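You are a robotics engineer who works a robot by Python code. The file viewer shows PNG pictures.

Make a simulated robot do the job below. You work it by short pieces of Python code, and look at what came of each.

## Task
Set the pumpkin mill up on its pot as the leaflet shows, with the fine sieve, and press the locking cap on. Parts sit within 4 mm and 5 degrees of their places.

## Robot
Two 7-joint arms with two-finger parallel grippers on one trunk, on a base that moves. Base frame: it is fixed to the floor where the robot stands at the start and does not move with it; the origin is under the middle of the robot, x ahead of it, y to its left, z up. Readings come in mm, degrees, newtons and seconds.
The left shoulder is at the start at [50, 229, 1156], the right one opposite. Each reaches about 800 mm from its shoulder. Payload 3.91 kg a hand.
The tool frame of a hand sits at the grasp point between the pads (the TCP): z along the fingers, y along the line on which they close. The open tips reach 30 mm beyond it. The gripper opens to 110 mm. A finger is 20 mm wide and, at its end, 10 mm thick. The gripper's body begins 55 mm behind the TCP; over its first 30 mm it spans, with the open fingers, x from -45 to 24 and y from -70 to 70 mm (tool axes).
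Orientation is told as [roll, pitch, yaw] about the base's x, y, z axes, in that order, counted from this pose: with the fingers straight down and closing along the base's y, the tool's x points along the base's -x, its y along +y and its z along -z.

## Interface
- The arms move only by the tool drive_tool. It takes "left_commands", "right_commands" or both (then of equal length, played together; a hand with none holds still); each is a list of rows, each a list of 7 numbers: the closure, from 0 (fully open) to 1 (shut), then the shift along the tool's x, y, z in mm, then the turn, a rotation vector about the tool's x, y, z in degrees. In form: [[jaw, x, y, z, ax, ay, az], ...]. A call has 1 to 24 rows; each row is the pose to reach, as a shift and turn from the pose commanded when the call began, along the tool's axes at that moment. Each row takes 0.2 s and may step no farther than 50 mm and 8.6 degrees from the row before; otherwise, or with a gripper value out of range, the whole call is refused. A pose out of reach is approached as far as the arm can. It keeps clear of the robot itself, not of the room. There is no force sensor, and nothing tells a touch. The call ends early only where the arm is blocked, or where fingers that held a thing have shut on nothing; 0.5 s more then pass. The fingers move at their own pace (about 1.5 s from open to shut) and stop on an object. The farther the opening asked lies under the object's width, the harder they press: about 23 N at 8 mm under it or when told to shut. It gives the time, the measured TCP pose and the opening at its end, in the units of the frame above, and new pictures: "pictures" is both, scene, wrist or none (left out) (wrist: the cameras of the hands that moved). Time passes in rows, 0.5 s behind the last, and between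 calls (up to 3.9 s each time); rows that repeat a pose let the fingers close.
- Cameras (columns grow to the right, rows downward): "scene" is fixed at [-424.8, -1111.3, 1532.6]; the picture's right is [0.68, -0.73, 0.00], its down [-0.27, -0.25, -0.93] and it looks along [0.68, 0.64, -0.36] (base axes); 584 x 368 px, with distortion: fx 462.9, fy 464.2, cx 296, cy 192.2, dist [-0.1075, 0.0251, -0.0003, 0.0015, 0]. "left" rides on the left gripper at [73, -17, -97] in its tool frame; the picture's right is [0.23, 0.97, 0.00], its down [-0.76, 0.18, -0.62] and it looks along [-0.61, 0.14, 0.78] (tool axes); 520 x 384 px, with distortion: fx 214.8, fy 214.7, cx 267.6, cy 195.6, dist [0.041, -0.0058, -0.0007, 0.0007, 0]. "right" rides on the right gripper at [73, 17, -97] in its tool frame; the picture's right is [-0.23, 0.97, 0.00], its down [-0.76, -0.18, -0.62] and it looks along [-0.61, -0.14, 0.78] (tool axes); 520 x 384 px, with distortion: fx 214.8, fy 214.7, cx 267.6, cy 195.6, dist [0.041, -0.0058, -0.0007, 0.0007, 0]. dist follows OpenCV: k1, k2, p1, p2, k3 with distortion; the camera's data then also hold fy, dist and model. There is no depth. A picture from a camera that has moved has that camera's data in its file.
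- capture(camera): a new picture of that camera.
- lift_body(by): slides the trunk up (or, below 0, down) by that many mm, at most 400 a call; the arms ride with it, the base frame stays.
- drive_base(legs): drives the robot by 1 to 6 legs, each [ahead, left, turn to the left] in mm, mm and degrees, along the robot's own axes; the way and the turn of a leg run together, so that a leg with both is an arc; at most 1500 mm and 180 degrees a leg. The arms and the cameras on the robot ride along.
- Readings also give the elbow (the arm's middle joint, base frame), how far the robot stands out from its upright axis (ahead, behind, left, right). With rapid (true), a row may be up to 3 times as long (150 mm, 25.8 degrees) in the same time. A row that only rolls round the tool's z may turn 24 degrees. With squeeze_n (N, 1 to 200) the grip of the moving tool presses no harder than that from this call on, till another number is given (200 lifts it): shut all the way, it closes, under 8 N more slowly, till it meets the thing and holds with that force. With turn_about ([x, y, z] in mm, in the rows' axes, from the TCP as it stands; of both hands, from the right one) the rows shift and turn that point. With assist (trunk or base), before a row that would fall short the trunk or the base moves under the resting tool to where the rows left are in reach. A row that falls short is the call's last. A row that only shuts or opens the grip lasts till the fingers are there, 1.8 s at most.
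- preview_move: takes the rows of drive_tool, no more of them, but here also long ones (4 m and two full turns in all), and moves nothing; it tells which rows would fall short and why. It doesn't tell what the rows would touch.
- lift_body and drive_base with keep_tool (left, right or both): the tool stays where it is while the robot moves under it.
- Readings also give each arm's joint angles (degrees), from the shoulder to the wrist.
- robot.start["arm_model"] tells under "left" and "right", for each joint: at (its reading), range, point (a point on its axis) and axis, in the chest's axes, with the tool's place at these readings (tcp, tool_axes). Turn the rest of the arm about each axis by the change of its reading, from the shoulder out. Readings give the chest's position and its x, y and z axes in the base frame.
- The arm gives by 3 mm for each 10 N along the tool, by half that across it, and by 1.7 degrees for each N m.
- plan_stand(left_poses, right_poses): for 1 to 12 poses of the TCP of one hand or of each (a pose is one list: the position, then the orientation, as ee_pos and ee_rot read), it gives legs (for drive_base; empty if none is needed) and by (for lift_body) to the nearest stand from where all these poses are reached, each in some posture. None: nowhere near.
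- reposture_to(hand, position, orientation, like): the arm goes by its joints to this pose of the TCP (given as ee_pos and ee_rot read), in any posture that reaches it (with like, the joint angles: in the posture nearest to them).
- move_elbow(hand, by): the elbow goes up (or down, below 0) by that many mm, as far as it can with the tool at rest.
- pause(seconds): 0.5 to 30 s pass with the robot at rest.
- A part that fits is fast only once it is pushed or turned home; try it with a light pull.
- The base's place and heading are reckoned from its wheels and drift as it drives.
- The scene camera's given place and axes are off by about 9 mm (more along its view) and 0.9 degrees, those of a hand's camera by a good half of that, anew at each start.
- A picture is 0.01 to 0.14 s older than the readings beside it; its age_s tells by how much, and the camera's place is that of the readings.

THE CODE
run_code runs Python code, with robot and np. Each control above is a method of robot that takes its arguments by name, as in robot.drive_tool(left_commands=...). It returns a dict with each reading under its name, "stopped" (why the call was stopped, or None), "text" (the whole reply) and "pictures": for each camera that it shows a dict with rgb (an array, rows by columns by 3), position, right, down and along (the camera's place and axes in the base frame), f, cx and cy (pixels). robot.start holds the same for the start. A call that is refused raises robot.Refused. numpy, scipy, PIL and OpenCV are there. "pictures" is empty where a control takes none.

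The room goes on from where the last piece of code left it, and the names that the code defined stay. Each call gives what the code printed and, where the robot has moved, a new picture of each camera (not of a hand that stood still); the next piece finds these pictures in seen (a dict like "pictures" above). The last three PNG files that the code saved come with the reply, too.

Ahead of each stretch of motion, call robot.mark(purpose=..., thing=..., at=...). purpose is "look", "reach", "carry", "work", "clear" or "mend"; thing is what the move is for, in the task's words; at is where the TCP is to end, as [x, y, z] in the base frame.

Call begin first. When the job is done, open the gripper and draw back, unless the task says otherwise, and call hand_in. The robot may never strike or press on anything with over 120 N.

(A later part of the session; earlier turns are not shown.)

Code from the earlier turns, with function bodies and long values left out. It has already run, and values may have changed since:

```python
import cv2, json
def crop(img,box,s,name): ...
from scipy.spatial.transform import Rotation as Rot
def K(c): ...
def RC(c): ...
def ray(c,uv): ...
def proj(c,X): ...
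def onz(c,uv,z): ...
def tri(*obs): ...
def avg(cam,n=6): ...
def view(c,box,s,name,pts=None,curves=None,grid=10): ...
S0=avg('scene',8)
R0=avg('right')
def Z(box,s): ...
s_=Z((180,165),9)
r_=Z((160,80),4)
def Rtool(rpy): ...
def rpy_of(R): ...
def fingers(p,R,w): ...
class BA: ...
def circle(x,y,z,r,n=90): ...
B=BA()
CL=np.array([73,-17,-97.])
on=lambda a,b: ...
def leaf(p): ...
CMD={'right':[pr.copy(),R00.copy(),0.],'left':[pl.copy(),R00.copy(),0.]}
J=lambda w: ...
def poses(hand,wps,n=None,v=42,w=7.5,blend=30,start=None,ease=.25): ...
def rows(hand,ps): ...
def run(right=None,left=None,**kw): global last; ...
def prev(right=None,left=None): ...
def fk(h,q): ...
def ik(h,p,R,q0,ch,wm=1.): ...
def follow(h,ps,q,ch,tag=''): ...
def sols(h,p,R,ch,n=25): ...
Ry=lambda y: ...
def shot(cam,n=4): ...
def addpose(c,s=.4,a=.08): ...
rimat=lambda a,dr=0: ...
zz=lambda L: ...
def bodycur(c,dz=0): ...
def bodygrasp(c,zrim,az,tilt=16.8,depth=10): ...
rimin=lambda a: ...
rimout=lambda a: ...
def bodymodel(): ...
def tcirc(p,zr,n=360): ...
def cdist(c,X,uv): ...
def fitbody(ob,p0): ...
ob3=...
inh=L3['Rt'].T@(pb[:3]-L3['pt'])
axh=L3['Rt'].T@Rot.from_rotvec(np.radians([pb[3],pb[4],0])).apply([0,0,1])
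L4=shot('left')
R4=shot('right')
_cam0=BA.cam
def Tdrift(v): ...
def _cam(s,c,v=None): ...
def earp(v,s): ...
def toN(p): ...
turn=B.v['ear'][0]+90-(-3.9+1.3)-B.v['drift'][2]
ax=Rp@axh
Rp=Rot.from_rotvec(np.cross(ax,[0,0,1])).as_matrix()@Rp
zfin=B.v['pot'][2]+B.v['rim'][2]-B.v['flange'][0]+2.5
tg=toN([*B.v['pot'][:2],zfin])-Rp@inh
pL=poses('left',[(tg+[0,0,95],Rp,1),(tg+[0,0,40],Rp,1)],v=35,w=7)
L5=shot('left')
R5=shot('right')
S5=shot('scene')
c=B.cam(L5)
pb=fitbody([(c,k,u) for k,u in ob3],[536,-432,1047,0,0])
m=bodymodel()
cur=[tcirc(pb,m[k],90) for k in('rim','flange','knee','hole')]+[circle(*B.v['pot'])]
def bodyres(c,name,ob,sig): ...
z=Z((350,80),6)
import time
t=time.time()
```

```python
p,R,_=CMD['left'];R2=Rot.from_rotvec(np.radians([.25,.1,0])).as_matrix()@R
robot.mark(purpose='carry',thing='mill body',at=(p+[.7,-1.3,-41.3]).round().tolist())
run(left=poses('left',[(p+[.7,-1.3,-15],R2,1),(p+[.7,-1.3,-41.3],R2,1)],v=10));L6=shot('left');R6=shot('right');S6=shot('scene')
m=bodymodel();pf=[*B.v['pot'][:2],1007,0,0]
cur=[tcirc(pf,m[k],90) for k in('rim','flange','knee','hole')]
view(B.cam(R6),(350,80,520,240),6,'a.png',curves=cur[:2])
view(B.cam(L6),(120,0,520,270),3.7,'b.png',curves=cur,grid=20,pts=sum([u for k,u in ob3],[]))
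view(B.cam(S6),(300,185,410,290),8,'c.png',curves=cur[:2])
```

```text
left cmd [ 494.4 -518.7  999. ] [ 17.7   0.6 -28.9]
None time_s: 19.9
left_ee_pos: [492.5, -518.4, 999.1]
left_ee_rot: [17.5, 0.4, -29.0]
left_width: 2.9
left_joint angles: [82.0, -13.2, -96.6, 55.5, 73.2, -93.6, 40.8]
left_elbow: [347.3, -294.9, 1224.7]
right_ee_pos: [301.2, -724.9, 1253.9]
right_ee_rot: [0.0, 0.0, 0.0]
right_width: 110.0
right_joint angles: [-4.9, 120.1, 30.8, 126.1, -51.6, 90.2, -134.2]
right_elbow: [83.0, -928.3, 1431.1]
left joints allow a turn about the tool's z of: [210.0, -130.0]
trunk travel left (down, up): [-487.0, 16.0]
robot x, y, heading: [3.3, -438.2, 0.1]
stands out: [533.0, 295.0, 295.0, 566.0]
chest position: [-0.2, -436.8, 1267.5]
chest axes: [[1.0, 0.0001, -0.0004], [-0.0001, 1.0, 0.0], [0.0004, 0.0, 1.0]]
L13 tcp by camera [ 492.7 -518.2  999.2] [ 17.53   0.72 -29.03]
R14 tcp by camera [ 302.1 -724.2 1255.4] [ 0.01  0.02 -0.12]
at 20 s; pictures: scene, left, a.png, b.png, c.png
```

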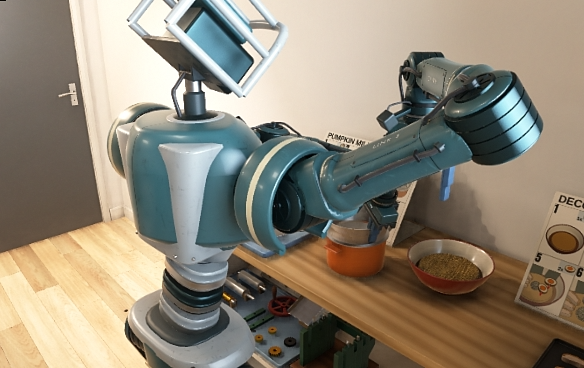

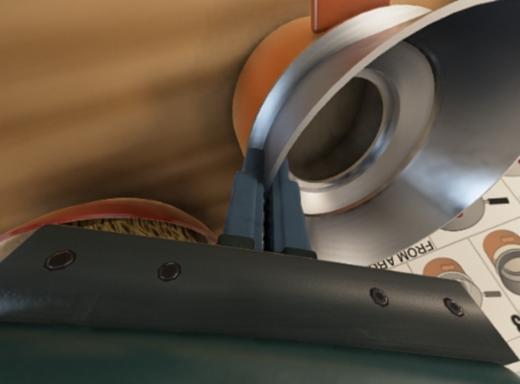

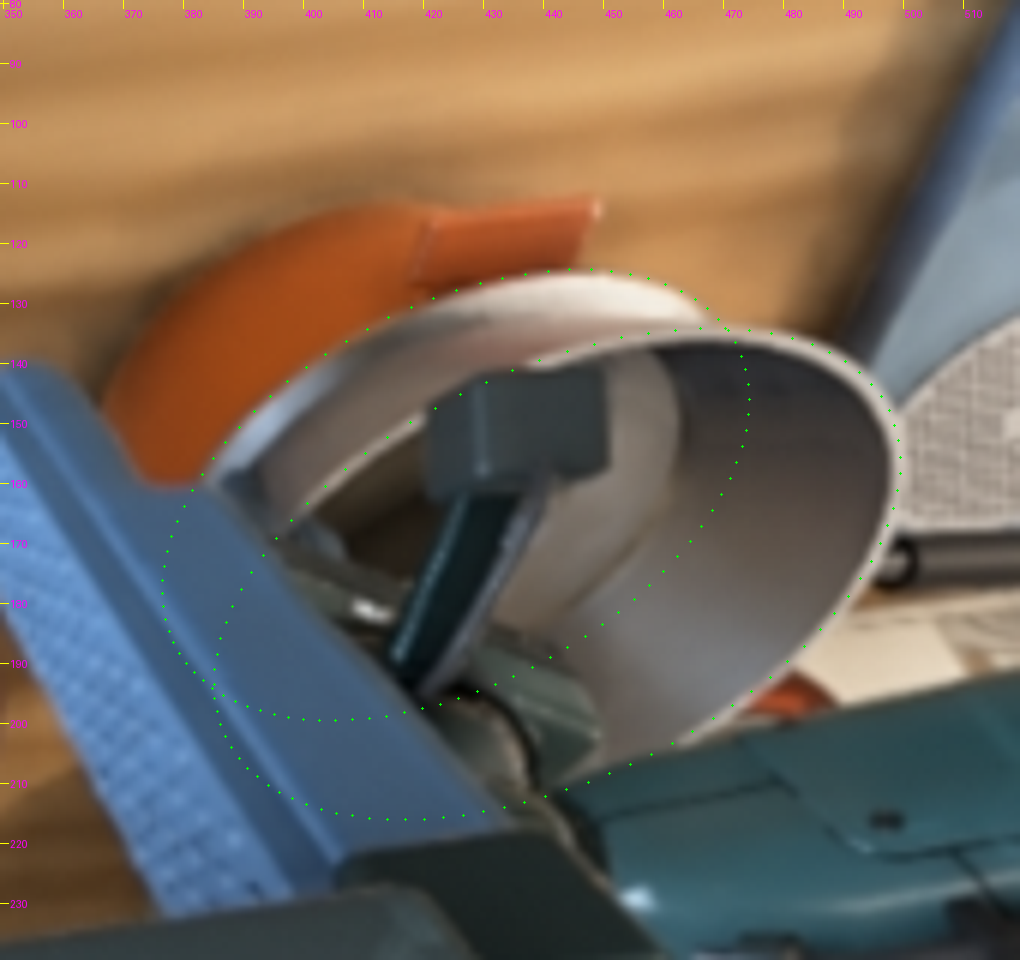

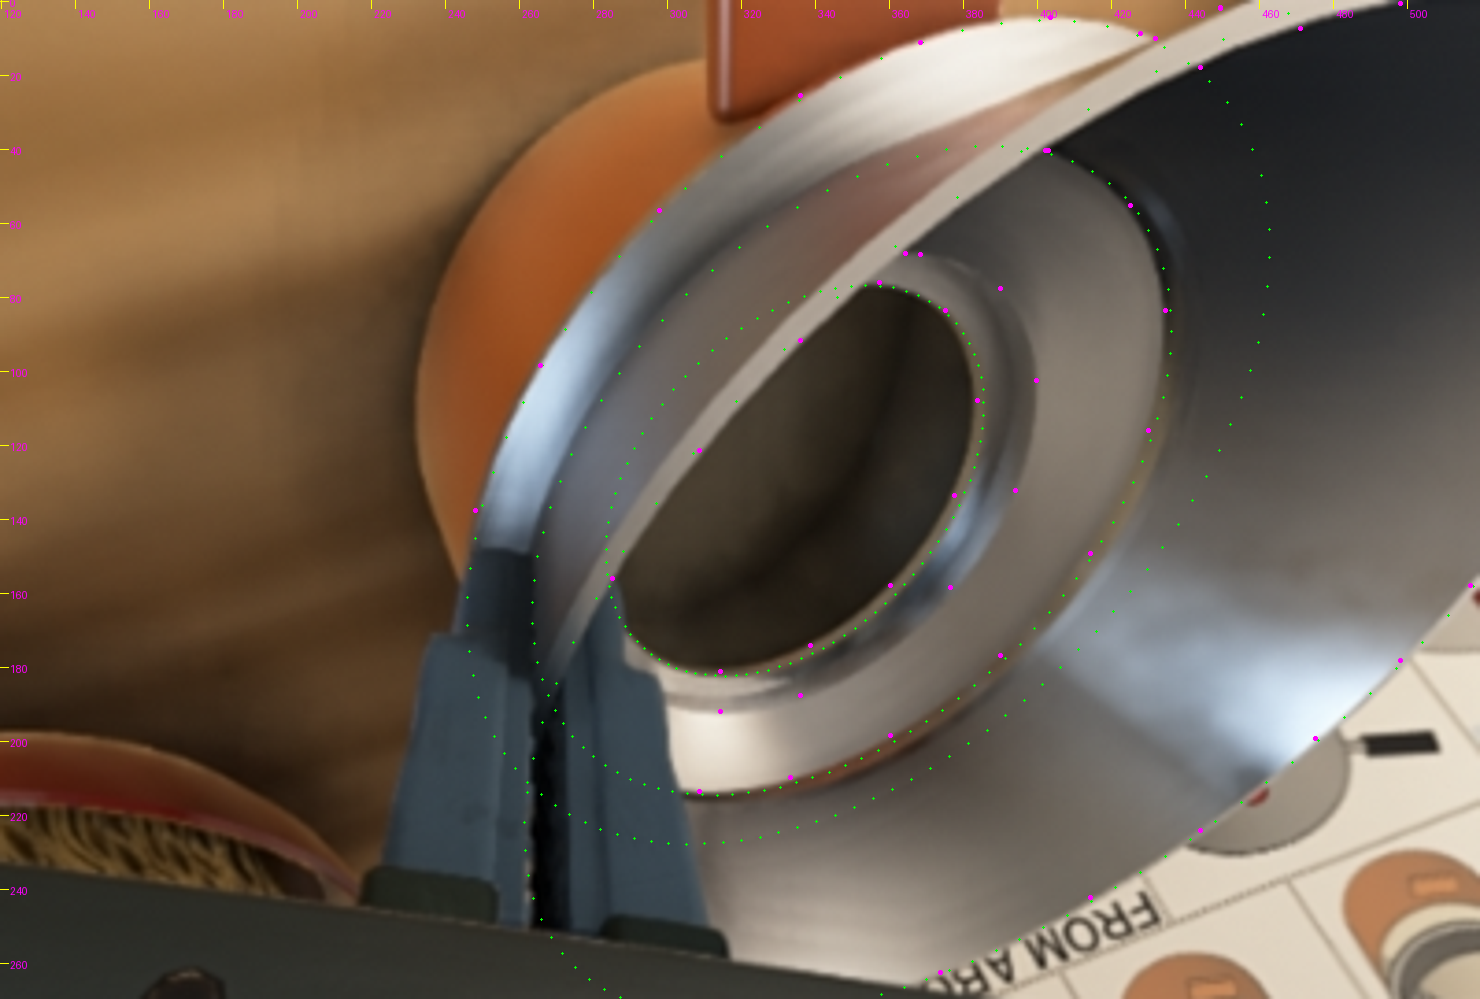

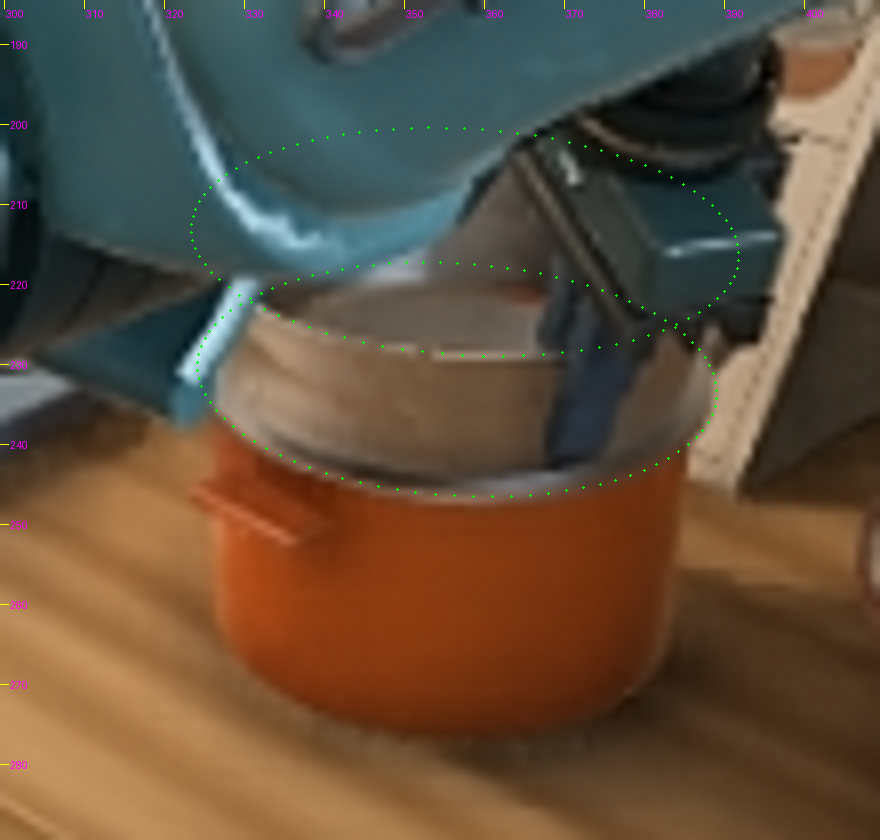

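```python
z=Z((350,80),6)
for uv in (z(897,563),z(1018,558)):
    h=onz(B.cam(R6),uv,998);print(h.round(1),np.degrees(np.arctan2(*(h[:2]-B.v['pot'][:2])[::-1])))
p,R,_=CMD['left'];W=36
Rs=Ry(-25);sv=toN([*B.v['fine base'][:2],955]);print(sv)
robot.mark(purpose='clear',thing='mill body',at=(p-R[:,2]*65).round().tolist())
run(left=[[p,R,J(W)]]+poses('left',[(p-R[:,2]*65,R,J(W))],start=[p,R,J(W)],v=30))
L7=shot('left')
p=CMD['left'][0]
robot.mark(purpose='reach',thing='fine sieve',at=sv.round().tolist())
run(left=poses('left',[(p+[15,50,25],None,None),([sv[0]-15,sv[1]-45,1085],None,None),(sv+[0,0,70],Rs,J(W))],blend=45))
L8=shot('left');R8=shot('right');S8=shot('scene')
fb=B.v['fine base']
view(B.cam(L8),(100,0,440,260),4.4,'a.png',curves=[circle(*fb,56.4),circle(fb[0],fb[1],967,5,12),np.array([B.v['tube top'],B.v['knob'],B.v['coarse top']]),circle(*B.v['coarse base'],56.4)],grid=20)
view(B.cam(L7),(200,0,520,270),4.4,'b.png',curves=cur,grid=20)
view(B.cam(R8),(350,80,520,240),6,'c.png',curves=cur)
```

```text
[ 550.4 -321.3  998. ] 82.85611814395766
[ 556.6 -286.8  998. ] 82.10409679298412
[ 603.72646241 -156.9049349   955.        ]
left cmd [ 485.5 -536.3 1060.9] [ 17.7   0.6 -28.9]
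None time_s: 21.9
left_ee_pos: [485.0, -534.4, 1060.9]
left_ee_rot: [17.6, 0.4, -29.2]
left_width: 35.9
left_joint angles: [88.5, -15.1, -93.2, 56.2, 77.6, -99.0, 41.6]
left_elbow: [344.0, -309.6, 1255.5]
right_ee_pos: [300.8, -724.9, 1254.0]
right_ee_rot: [0.0, 0.0, 0.0]
right_width: 110.0
right_joint angles: [-4.9, 120.1, 30.9, 126.0, -51.6, 90.2, -134.2]
right_elbow: [83.0, -928.3, 1431.1]
left joints allow a turn about the tool's z of: [210.0, -130.0]
trunk travel left (down, up): [-487.0, 16.0]
robot x, y, heading: [3.3, -438.2, 0.1]
stands out: [524.0, 295.0, 295.0, 566.0]
chest position: [-0.5, -436.9, 1267.3]
chest axes: [[1.0, 0.0001, 0.0], [-0.0001, 1.0, 0.0], [0.0, 0.0, 1.0]]
L16 tcp by camera [ 485.1 -535.4 1061.2] [ 17.59   0.63 -29.02]
left cmd [ 603.7 -156.9 1025. ] [  0.   0. -25.]
None time_s: 25.0
left_ee_pos: [602.1, -155.9, 1024.4]
left_ee_rot: [0.0, 0.2, -25.0]
left_width: 35.9
left_joint angles: [82.2, 32.6, -84.6, 55.7, 83.9, -87.5, -2.1]
left_elbow: [315.2, -57.5, 1228.7]
right_ee_pos: [300.8, -725.0, 1254.0]
right_ee_rot: [0.0, 0.0, 0.0]
right_width: 110.0
right_joint angles: [-4.8, 120.2, 31.0, 125.9, -51.4, 90.3, -134.2]
right_elbow: [81.7, -929.7, 1427.1]
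left joints allow a turn about the tool's z of: [170.0, -170.0]
trunk travel left (down, up): [-487.0, 16.0]
robot x, y, heading: [3.3, -438.2, 0.1]
stands out: [650.0, 295.0, 440.0, 565.0]
chest position: [0.7, -437.4, 1267.8]
chest axes: [[1.0, 0.0001, 0.0], [-0.0001, 1.0, 0.0001], [0.0, -0.0001, 1.0]]
L17 tcp by camera [ 603.2 -155.8 1026.3] [ -0.03   0.25 -25.  ]
R18 tcp by camera [ 301.8 -724.3 1255.4] [ 0.03 -0.01 -0.12]
at 25 s; pictures: scene, left, a.png, b.png, c.png
```

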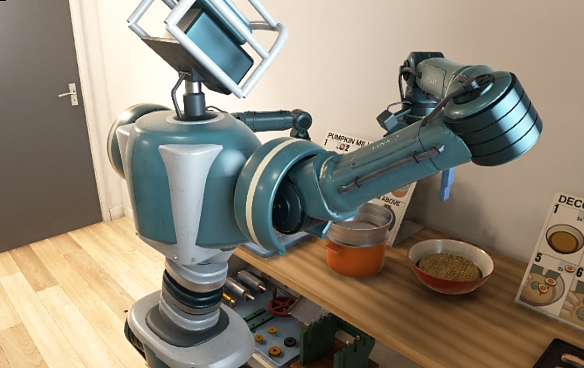

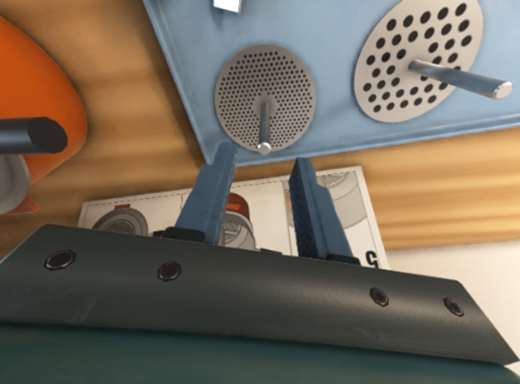

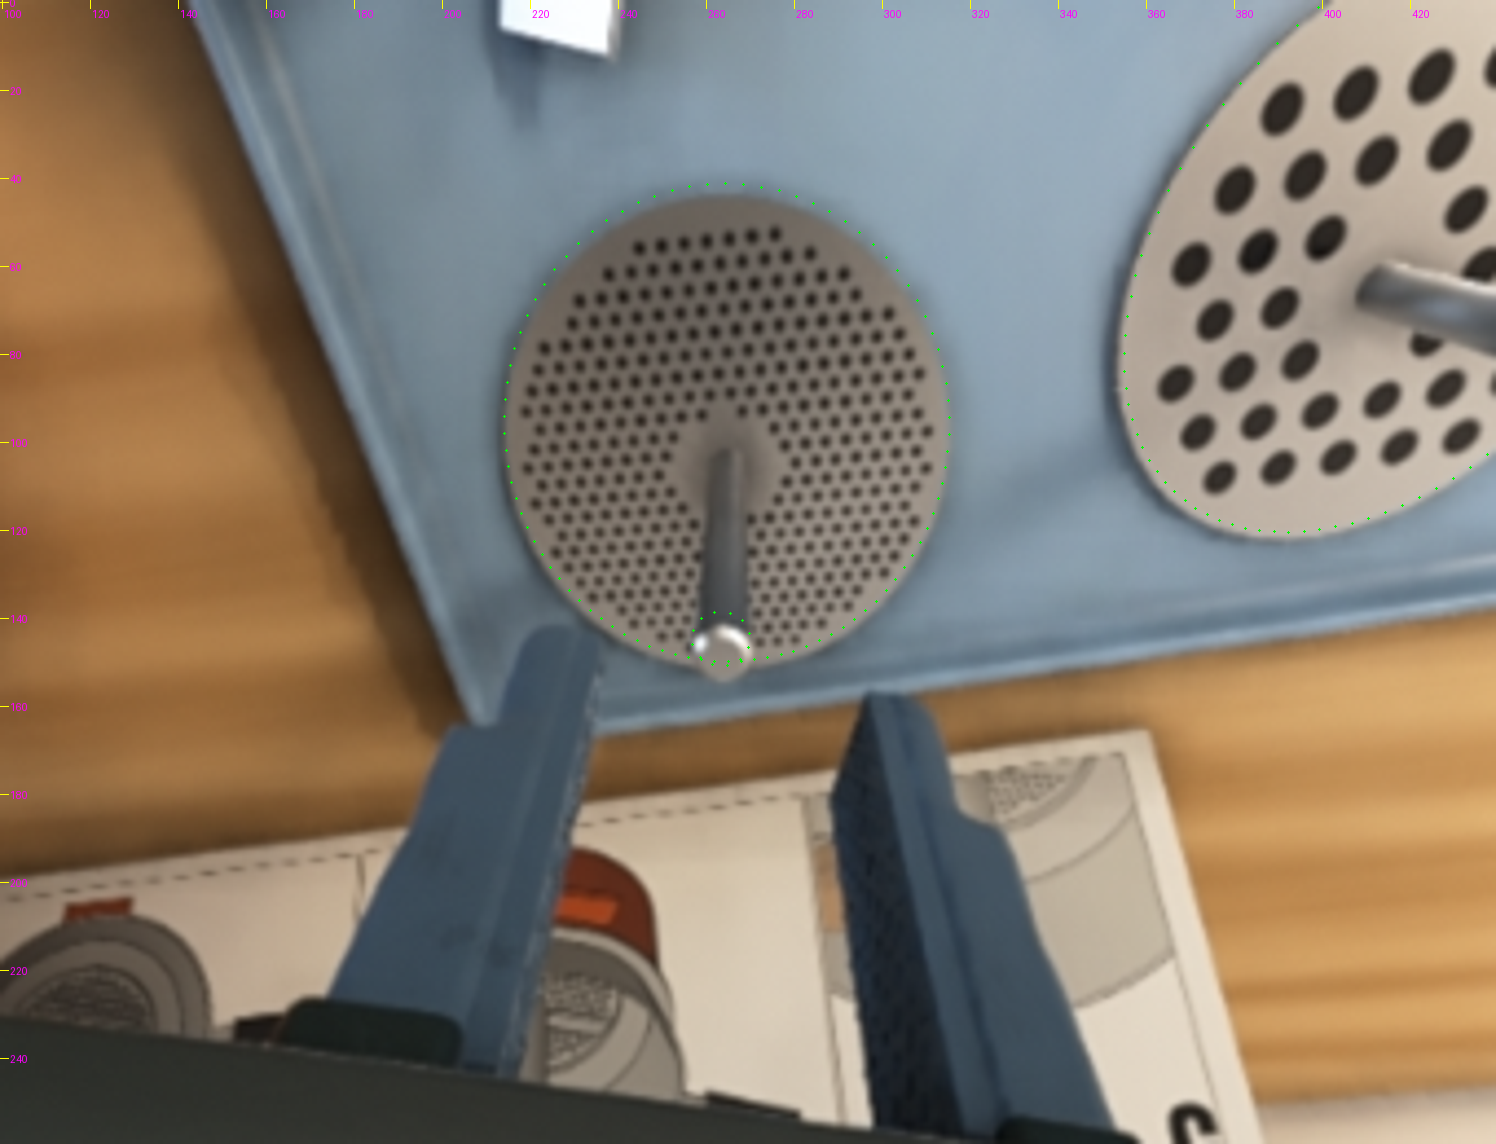

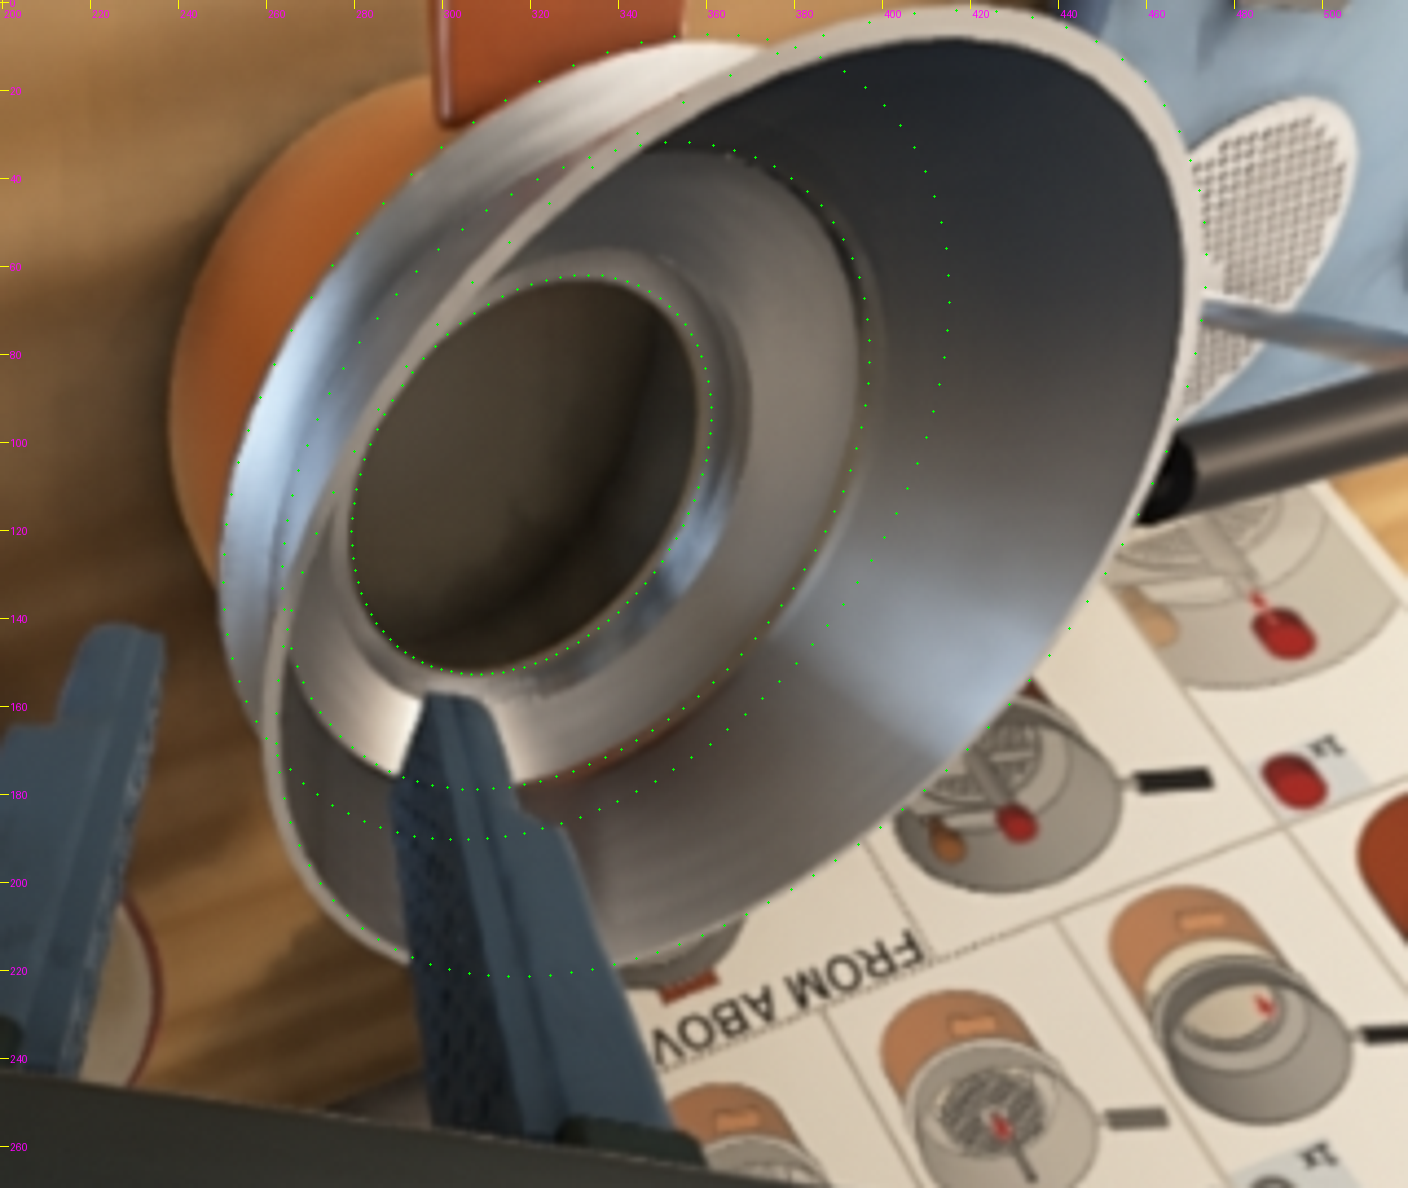

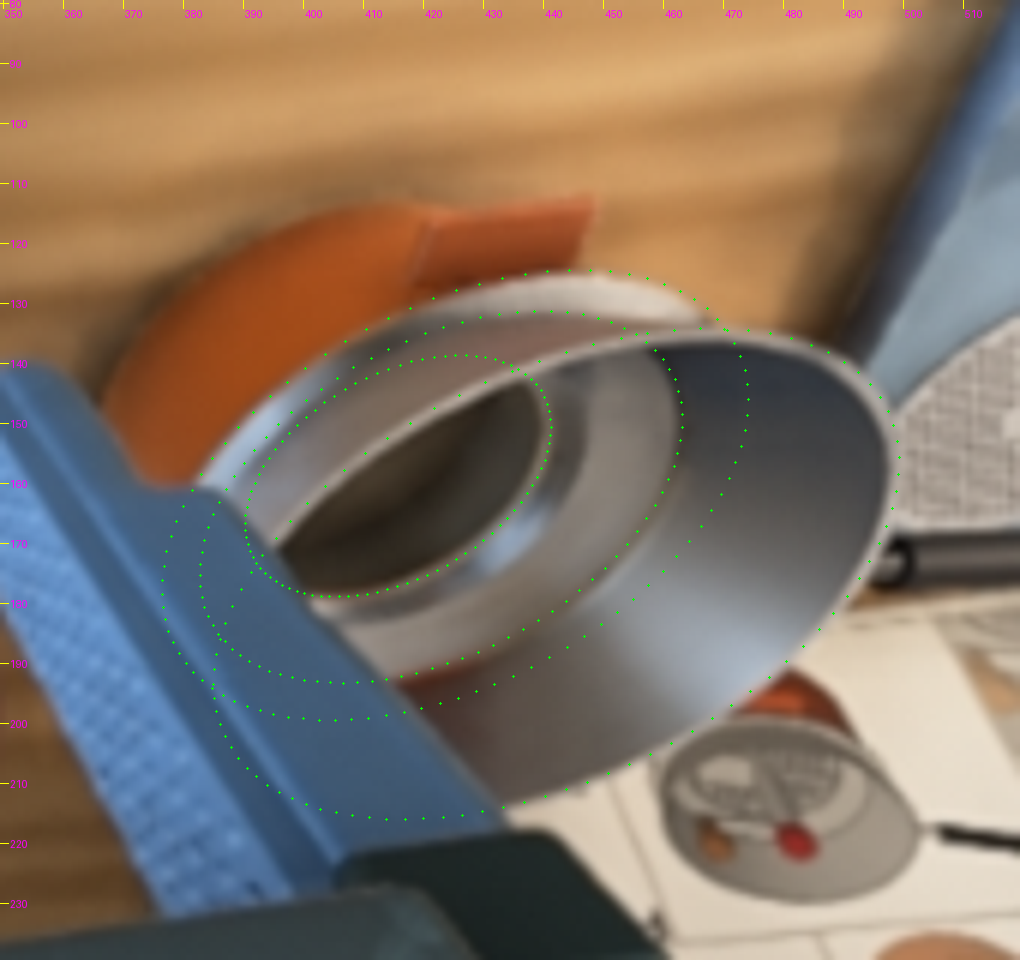

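```python
for c in(L7,L8,R8): addpose(c,.8,.12)
B.var('fin',[536,-432.5,1005.5,0,0])
z=Z((200,0),4.4)
bodyres(L7,'fin',[('rimin',zz([(282,720),(300,590),(355,450),(420,355),(520,247),(650,145),(790,70),(950,37),(1070,62),(1150,140),(1184,270),(1172,400),(300,830),(350,905)])),
('rimout',zz([(262,740),(285,850),(340,930),(405,968),(700,935),(850,848),(1000,712),(1105,580),(1200,260),(1165,125),(1100,42),(950,5)])),
('flange',zz([(250,725),(219,590),(245,425),(320,285),(420,170),(540,85),(640,48),(720,42)])),
('hole',zz([(352,520),(372,610),(420,658),(480,669),(560,640),(640,565),(692,460),(695,370),(655,302),(580,280),(500,302)])),
('knee',zz([(760,165),(825,235),(857,340),(840,490),(770,635),(670,725),(520,782),(395,774),(330,725)]))],.8)
z=Z((350,80),6)
bodyres(R8,'fin',[('rim',zz([(275,545),(350,473),(450,407),(560,360),(700,335),(800,348),(870,392),(895,470),(870,560)])),('rimout',zz([(520,805),(640,760),(800,655)])),('flange',zz([(200,480),(280,395),(370,333),(570,273),(660,285)]))],.7)
z=Z((100,0),4.4)
B.circ(L8,'fd',zz([(720,193),(620,222),(545,300),(506,420),(520,525),(580,620),(660,661),(790,659),(870,610),(930,520),(948,420),(920,305),(840,222)]),.6,fn=lambda v:[*v['fine base'],*v['disc']])
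B.circ(L8,'cd',zz([(1325,5),(1240,85),(1160,210),(1119,350),(1135,455),(1195,520),(1280,540),(1390,516),(1485,460)]),.6,fn=lambda v:[*v['coarse base'],*v['disc']])
ftop=lambda v:np.r_[v['fine base'][:2],v['coarse top'][2]]
B.pt(L8,'ftop',z(723,656),.6,fn=ftop);B.pt(S0,'ftop',s_(1080,267),.6,fn=ftop);B.pt(L8,'coarse top',(503.3,89.7),1)
for j,(sg,uv) in enumerate([((1,-1,1),z(603,637)),((1,1,1),z(868,692)),((-1,1,1),z(831,790))]):
    cl=dict(L8,id='L900',local=True)
    B.pt(cl,'f%d'%j,uv,.8,fn=lambda v,sg=sg:L8['pt']+L8['Rt']@((v['fing']-[0,55-18,0])*sg))
B.solve(show=['cam','pot','drift','fin','coarse','disc','flange','rim','pose_L1','hole','seat'])
view(L8,(440,50,520,120),10,'a.png',pts=[(503.3,89.7)])
```

```text
cam_scene [-8.19 -7.58 -2.26 -0.63 -0.01 -0.03] +- [3.2 3.2 3.9 0.1 0.1 0.1]
cam_left [ 2.46 -0.27  6.64 -0.17 -0.1   0.2 ] +- [0.3 0.5 1.  0.1 0.1 0.1]
cam_right [ 2.95 -4.25 -7.67 -0.22  0.14  0.  ] +- [0.4 0.7 1.1 0.1 0.1 0.1]
coarse base [598.48   1.4  862.27] +- [0.8 0.7 1.2]
coarse top [598.25   1.61 967.48] +- [0.8 0.7 1.1]
fine base [ 604.25 -152.49  862.12] +- [1.  0.7 1.2]
fing [ 9.23 56.13 30.25] +- [0.2 0.3 0.7]
pot [ 536.17 -432.63  951.07   80.87] +- [1.1 0.9 1.1 0.3]
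potb [852.37  76.02] +- [3.2 2.9]
rim [509.68 190.71 944.69  94.15] +- [0.7 0.6 1.  0.2]
flange [891.57  90.74] +- [1.  0.2]
seat [872.37  57.71] +- [1.1 0.3]
hole [863.07  50.18] +- [1.1 0.2]
disc [56.73] +- [0.2]
pose_L1 [ 0.13 -0.33 -0.11  0.02  0.03  0.  ] +- [0.3 0.3 0.3 0.1 0.1 0.1]
drift [0.41 1.37 0.28] +- [1.  1.6 0.2]
pose_L10 [ 0.78  0.13  0.82  0.   -0.   -0.01] +- [0.7 0.7 0.9 0.1 0.1 0.1]
pose_L16 [ 0.38  0.4   0.18 -0.    0.01  0.  ] +- [0.8 0.8 0.8 0.1 0.1 0.1]
pose_L17 [-0.49  0.1  -0.62  0.09  0.03 -0.02] +- [0.8 0.7 0.7 0.1 0.1 0.1]
fin [ 537.18 -432.91 1005.72    0.18    0.21] +- [1.4 1.2 1.3 0.2 0.2]
{'R0:coarse top': 1.5, 'L4:rimout': 1.4, 'L17:fd': 1.3}
at 25 s; pictures: a.png
```

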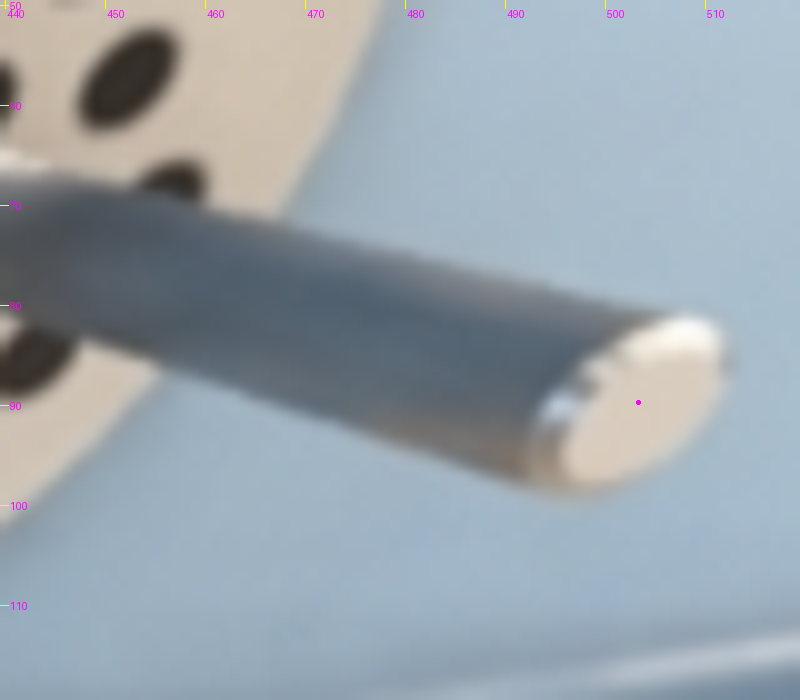

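```python
B.pt(L8,'coarse top',(503.6,90.8),.8)
def tcpW(c):
    R,t=Tdrift(B.v);e=B.v.get('pose_'+c['id'],np.zeros(6));Q=Rot.from_rotvec(np.radians(e[3:])).as_matrix()@c['Rt']
    return R@(c['position']+e[:3]-Q@CL)+t,R@Q
pw,Rw=tcpW(L8);d=np.r_[B.v['fine base'][:2],955]-pw;print(d)
p,R,_=CMD['left'];gs=p+d
robot.mark(purpose='reach',thing='fine sieve',at=gs.round().tolist())
run(left=poses('left',[(gs,R,J(28))],v=25)+[[gs,R,J(28)],[gs,R,1.]]);L9=shot('left')
fb=B.v['fine base'];zt=B.v['coarse top'][2]
view(B.cam(L9),(140,20,400,270),4.4,'a.png',curves=[circle(*fb,56.7),circle(fb[0],fb[1],zt,4,12)],grid=20)
```

```text
[  2.53249585  -1.19363432 -70.57283498]
left cmd [ 606.3 -158.1  954.4] [  0.   0. -25.]
None time_s: 27.1
left_ee_pos: [605.6, -156.4, 953.9]
left_ee_rot: [0.0, 0.2, -25.0]
left_width: 9.5
left_joint angles: [76.2, 29.1, -86.8, 48.9, 83.1, -79.7, -4.9]
left_elbow: [322.6, -76.6, 1201.9]
right_ee_pos: [300.8, -724.9, 1254.0]
right_ee_rot: [0.0, 0.0, 0.0]
right_width: 110.0
right_joint angles: [-4.9, 120.2, 30.9, 126.0, -51.5, 90.2, -134.2]
right_elbow: [80.2, -929.8, 1431.1]
left joints allow a turn about the tool's z of: [160.0, -180.0]
trunk travel left (down, up): [-487.0, 16.0]
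robot x, y, heading: [3.3, -438.2, 0.1]
stands out: [653.0, 295.0, 421.0, 566.0]
chest position: [-0.3, -436.3, 1267.4]
chest axes: [[1.0, 0.0001, 0.0], [-0.0001, 1.0, 0.0], [0.0, 0.0, 1.0]]
L20 tcp by camera [ 604.9 -157.1  954.6] [ -0.02   0.32 -25.04]
at 27 s; pictures: scene, left, a.png
```

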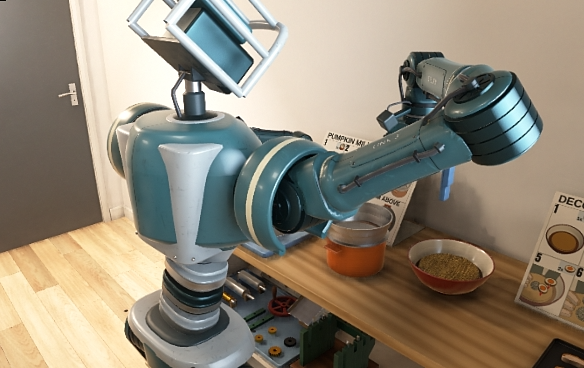

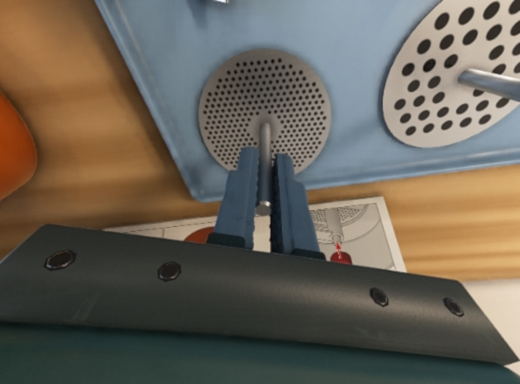

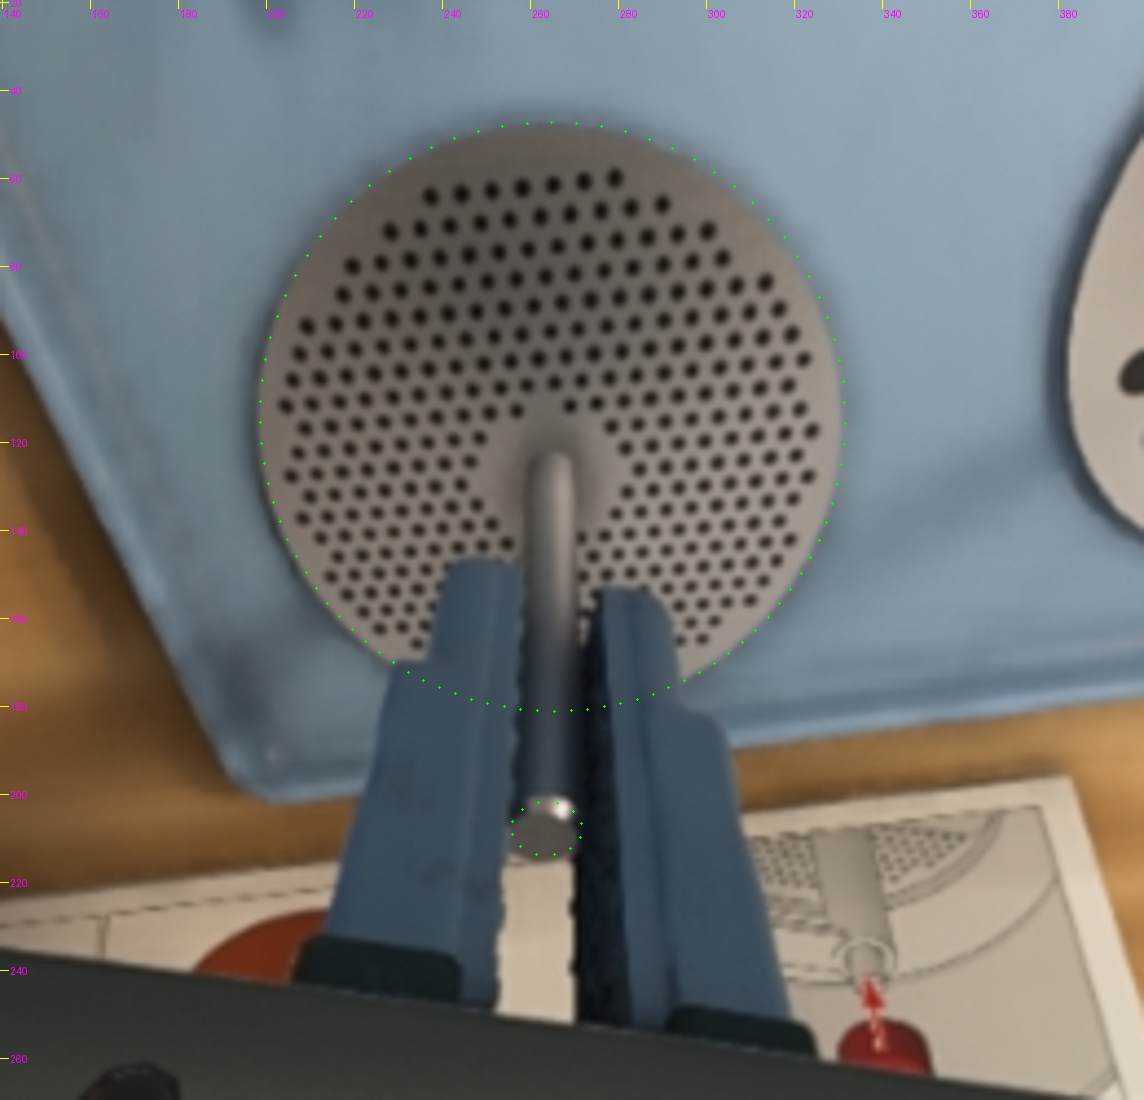

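```python
addpose(L9,.8,.12);z=Z((140,20),4.4)
DISC=zz([(550,123),(420,155),(320,240),(267,350),(260,450),(295,560),(375,650),(700,668),(780,595),(830,490),(840,390),(800,262),(690,160)]);STOP=z(545,835)
B.var('f9',B.v['fine base'][:2]);B.res['f9']=lambda v:(v['f9']-v['fine base'][:2])/.7
B.circ(L9,'fd',DISC,.6,fn=lambda v:[*v['f9'],v['fine base'][2],*v['disc']])
B.pt(L9,'ftop',STOP,.6,fn=lambda v:np.r_[v['f9'],v['coarse top'][2]])
def tcpWv(c,v):
    R,t=Tdrift(v);e=v.get('pose_'+c['id'],np.zeros(6));Q=Rot.from_rotvec(np.radians(e[3:])).as_matrix()@c['Rt']
    return R@(c['position']+e[:3]-Q@CL)+t,R@Q
def f(v):
    p,R=tcpWv(L9,v);return (R.T@(np.r_[v['f9'],945]-p))[1]/.2
B.res['centred']=f
B.solve(show=['cam_l','drift','fin','f9','coarse','disc','pose_L20'])
pw,Rw=tcpW(L9);dih=Rw.T@(np.r_[B.v['f9'],B.v['fine base'][2]]-pw);tih=Rw.T@(np.r_[B.v['f9'],B.v['coarse top'][2]]-pw);print(dih,tih)
p,R,_=CMD['left'];t=p+toN([*B.v['fin'][:2],0])-toN([*B.v['f9'],0]);t[2]=1050;print(t)
pL=poses('left',[([p[0],p[1],1138],R,1),([t[0],t[1],1138],R,1),(t,R,1)],blend=50,v=38);print(len(pL),np.array([a[0] for a in pL]).round().tolist())
robot.mark(purpose='carry',thing='fine sieve',at=[round(t[0]),round(t[1]),1021])
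run(left=pL);L10=shot('left');R10=shot('right')
m=bodymodel();cur=[tcirc(B.v['fin'],m[k],90) for k in('rim','knee','seat')]
view(B.cam(L10),(100,0,440,270),4.4,'a.png',curves=cur,grid=20,pts=DISC+[STOP])
```

```text
cam_left [ 2.36 -0.32  6.53 -0.19 -0.08  0.23] +- [0.3 0.5 1.  0.1 0.1 0.1]
coarse base [598.45   1.43 862.22] +- [0.8 0.7 1.2]
coarse top [598.27   1.62 968.05] +- [0.8 0.7 1.1]
fine base [ 604.15 -152.36  862.03] +- [0.9 0.7 1.2]
fing [ 9.24 56.14 30.25] +- [0.2 0.3 0.7]
disc [56.65] +- [0.2]
drift [0.4  1.23 0.31] +- [1.  1.6 0.2]
fin [ 537.15 -432.75 1005.81    0.19    0.2 ] +- [1.4 1.2 1.3 0.2 0.2]
pose_L20 [-0.06  0.15  0.1   0.05 -0.05  0.  ] +- [0.7 0.6 0.6 0.1 0.1 0.1]
f9 [ 604.2  -152.47] +- [1.1 0.9]
{'R0:coarse top': 1.6, 'L4:rimout': 1.3, 'L17:fd': 1.4}
[-0.88963857 -0.01724692 92.70540161] [ -0.34946464   0.05487294 -13.31712241]
[ 537.67826541 -438.01135055 1050.        ]
16 [[606.0, -158.0, 968.0], [606.0, -158.0, 998.0], [606.0, -158.0, 1035.0], [606.0, -158.0, 1071.0], [606.0, -160.0, 1108.0], [600.0, -183.0, 1134.0], [592.0, -218.0, 1138.0], [583.0, -253.0, 1138.0], [574.0, -289.0, 1138.0], [566.0, -324.0, 1138.0], [557.0, -360.0, 1138.0], [548.0, -395.0, 1138.0], [540.0, -428.0, 1127.0], [538.0, -438.0, 1093.0], [538.0, -438.0, 1062.0], [538.0, -438.0, 1050.0]]
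left cmd [ 537.7 -438.  1050. ] [  0.   0. -25.]
None time_s: 30.7
left_ee_pos: [536.2, -438.0, 1049.1]
left_ee_rot: [0.0, -0.1, -25.0]
left_width: 9.5
left_joint angles: [85.2, 6.3, -87.2, 64.2, 84.6, -89.8, 32.8]
left_elbow: [356.8, -192.2, 1241.2]
right_ee_pos: [301.1, -725.0, 1254.1]
right_ee_rot: [0.0, 0.0, 0.0]
right_width: 110.0
right_joint angles: [-4.6, 120.4, 30.6, 126.0, -51.4, 90.1, -134.3]
right_elbow: [81.3, -929.8, 1431.8]
left joints allow a turn about the tool's z of: [200.0, -140.0]
trunk travel left (down, up): [-487.0, 16.0]
robot x, y, heading: [3.3, -438.2, 0.1]
stands out: [584.0, 295.0, 306.0, 565.0]
chest position: [-0.1, -436.4, 1267.0]
chest axes: [[1.0, 0.0001, -0.0003], [-0.0001, 1.0, 0.0], [0.0003, 0.0, 1.0]]
L21 tcp by camera [ 535.9 -435.2 1049.8] [ -0.04  -0.04 -24.95]
R22 tcp by camera [ 302.  -724.2 1255.5] [ 0.02  0.01 -0.12]
at 31 s; pictures: scene, left, a.png
```

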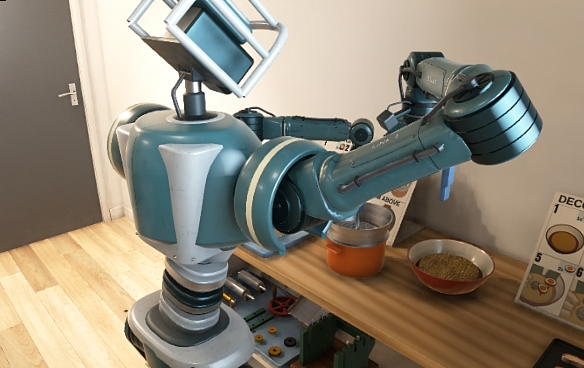

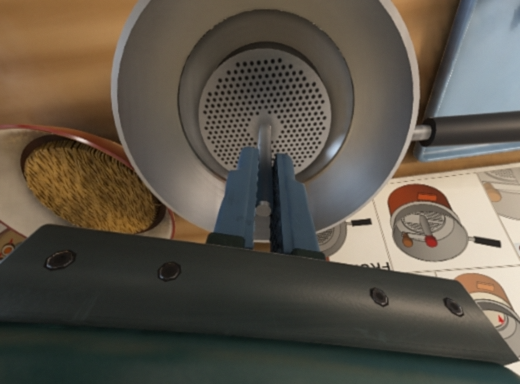

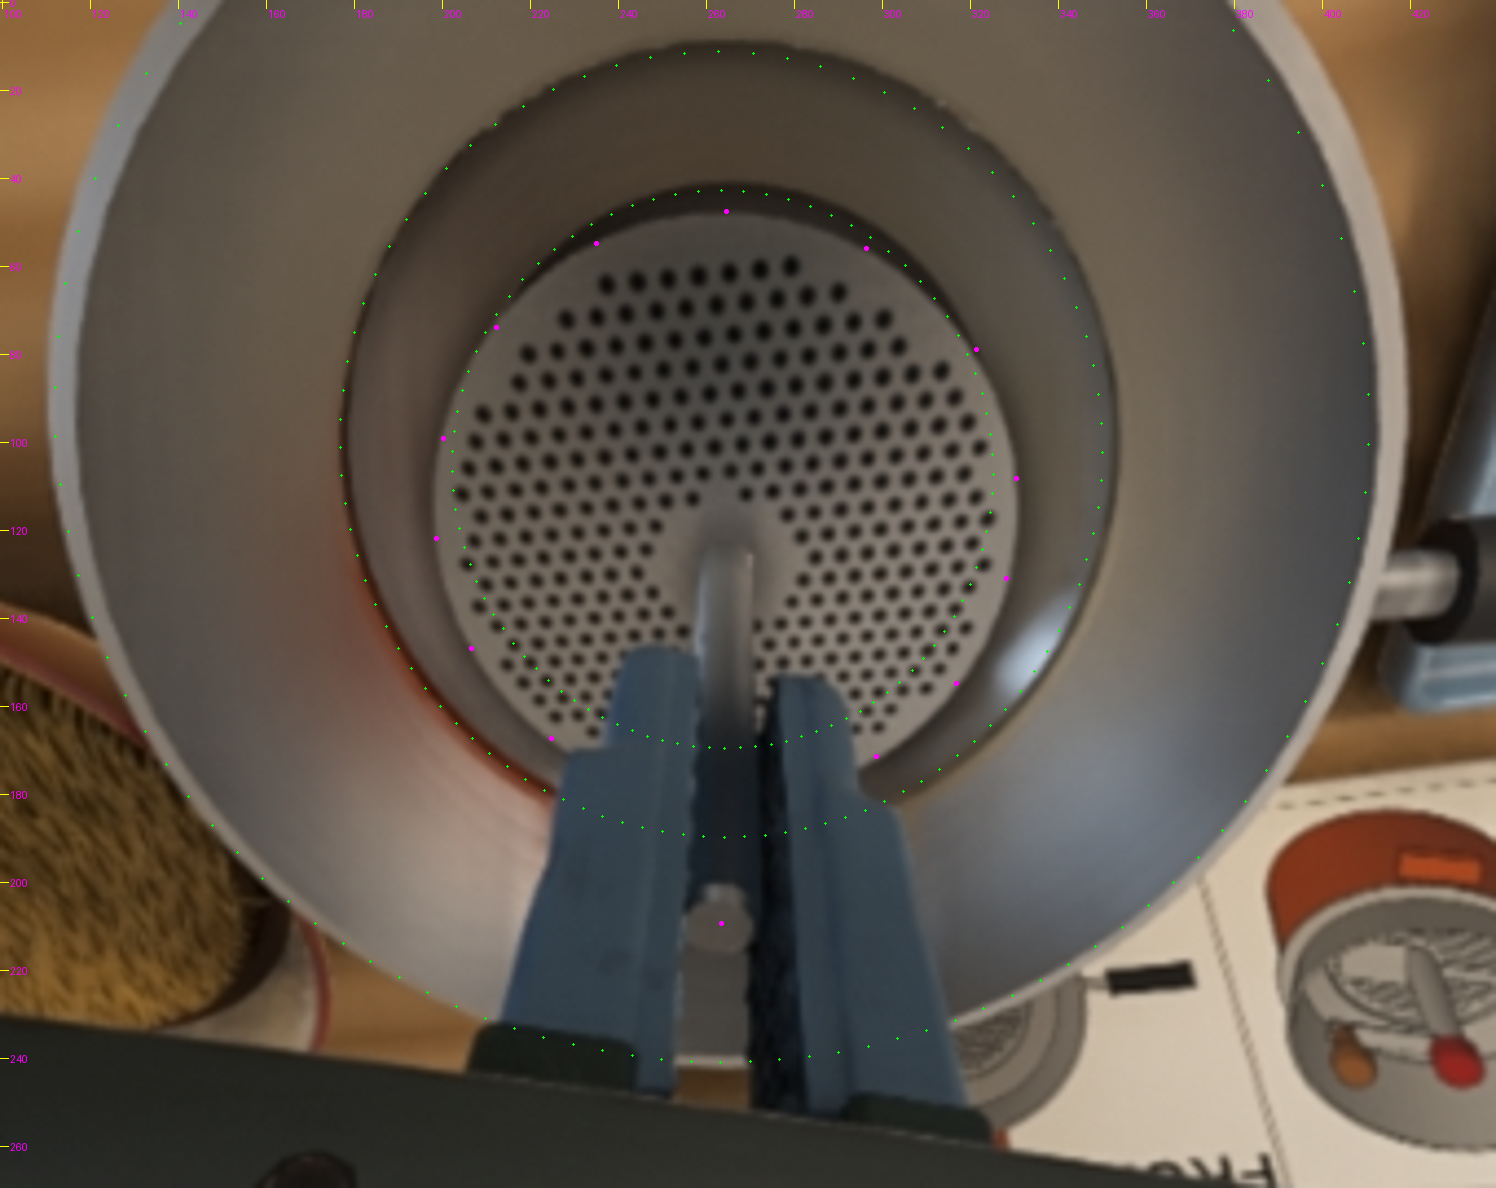

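```python
addpose(L10,1.2,.12);z=Z((100,0),4.4)
for k in list(B.pri):
    if k.startswith('pose_'): B.pri[k]=(np.zeros(6),np.array([.9,.9,.9,.1,.1,.1]))
bodyres(L10,'fin',[('rimin',zz([(218,5),(140,130),(93,270),(77,410),(92,570),(1230,5),(1310,130),(1360,280),(1378,420),(1362,570),(710,1055)])),
('rimout',zz([(162,5),(100,130),(58,290),(48,420),(68,580),(130,730),(280,910),(400,988),(710,1069),(960,1025),(1120,940),(1260,800),(1370,620),(1408,420),(1390,260),(1345,120),(1275,5)])),
('knee',zz([(730,42),(600,68),(480,140),(385,265),(348,440),(375,590),(450,710),(540,785),(860,64),(980,140),(1070,260),(1114,430),(1090,580)])),
('seat',zz([(730,181),(620,205),(840,207)]))],.8)
B.solve(show=['cam_l','drift','fin','pose_L21','hole','seat','knee','rim','pot'])
pw,Rw=tcpW(L10);dc=pw+Rw@dih;m=bodymodel();sc=tcirc(B.v['fin'],m['hole']).mean(0);print(dc,sc,sc-dc,pw,rpy_of(Rw))
c=B.cam(L10)
for uv in (z(1445,581),(519,127.5)):
    h=onz(c,uv,997);print(h.round(1),np.degrees(np.arctan2(*(h[:2]-B.v['fin'][:2])[::-1])))
```

```text
cam_left [ 2.21 -0.35  6.69 -0.19 -0.04  0.23] +- [0.3 0.5 1.1 0.1 0.1 0.1]
fine base [ 604.16 -152.06  861.92] +- [0.9 0.7 1.2]
fing [ 9.22 56.09 30.35] +- [0.2 0.3 0.7]
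pot [ 536.11 -432.23  950.97   80.82] +- [1.1 0.8 1.2 0.3]
potb [852.29  75.97] +- [3.2 2.9]
rim [509.57 190.85 944.82  94.14] +- [0.7 0.6 1.  0.2]
knee [887.02  75.48] +- [1.  0.2]
seat [872.42  57.82] +- [1.1 0.2]
hole [863.31  50.16] +- [1.1 0.2]
drift [0.44 1.48 0.32] +- [1.  1.6 0.2]
fin [ 536.9  -431.5  1006.37    0.03    0.21] +- [1.3 1.2 1.2 0.2 0.2]
pose_L21 [ 0.28 -1.11 -0.57  0.02 -0.01 -0.01] +- [0.7 0.8 0.7 0.1 0.1 0.1]
{'R0:coarse top': 1.5, 'L17:fd': 1.3}
[ 537.48323355 -432.27884195  956.55907415] [ 536.60810999 -431.4604062   924.85675019] [ -0.87512355   0.81843575 -31.70232396] [ 536.62130519 -431.83549238 1049.27182969] [ -0.01884615  -0.0449588  -24.64916012]
[ 548.4 -320.6  997. ] 84.07336622044124
[ 558.3 -264.3  997. ] 82.69696202446777
at 31 s; pictures: none, as the robot has not moved
```

```python
p,R,_=CMD['left']
run(left=poses('left',[(p+[-.9,.8,-10],R,1),(p+[-.9,.8,-29],R,1)],v=8));L11=shot('left')
m=bodymodel();cur=[tcirc(B.v['fin'],m[k],90) for k in('rim','knee','seat')]
view(B.cam(L11),(100,0,440,270),4.4,'a.png',curves=cur,grid=20,pts=DISC+[STOP])
def shift(a,b,box):
    A=cv2.cvtColor(a['rgb'],cv2.COLOR_RGB2GRAY).astype(np.float32)[box[1]:box[3],box[0]:box[2]];Bb=cv2.cvtColor(b['rgb'],cv2.COLOR_RGB2GRAY).astype(np.float32)[box[1]:box[3],box[0]:box[2]]
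    return cv2.findTransformECC(A,Bb,np.eye(2,3,dtype=np.float32),cv2.MOTION_TRANSLATION,(3,100,1e-6),None,1)[1][:,2]
print(shift(L10,L11,(225,65,305,120)),shift(L10,L11,(256,196,270,220)))
```

```text
left cmd [ 536.8 -437.2 1021. ] [  0.   0. -25.]
None time_s: 32.3
left_ee_pos: [536.3, -435.5, 1019.8]
left_ee_rot: [0.0, -0.1, -25.0]
left_width: 9.5
left_joint angles: [82.3, 6.3, -88.2, 63.7, 82.7, -87.4, 32.4]
left_elbow: [356.4, -195.3, 1225.4]
right_ee_pos: [301.0, -725.0, 1254.0]
right_ee_rot: [0.0, 0.0, 0.0]
right_width: 110.0
right_joint angles: [-4.6, 120.4, 30.6, 126.0, -51.4, 90.1, -134.3]
right_elbow: [81.3, -929.8, 1431.8]
left joints allow a turn about the tool's z of: [200.0, -140.0]
trunk travel left (down, up): [-487.0, 16.0]
robot x, y, heading: [3.3, -438.2, 0.1]
stands out: [584.0, 295.0, 306.0, 565.0]
chest position: [-0.2, -436.4, 1267.0]
chest axes: [[1.0, 0.0001, -0.0002], [-0.0001, 1.0, 0.0], [0.0002, 0.0, 1.0]]
L23 tcp by camera [ 534.7 -435.3 1020.6] [ -0.07  -0.01 -24.96]
[ 0.00581128 -0.0097214 ] [ 0.55012345 -0.67392415]
at 32 s; pictures: scene, left, a.png
```

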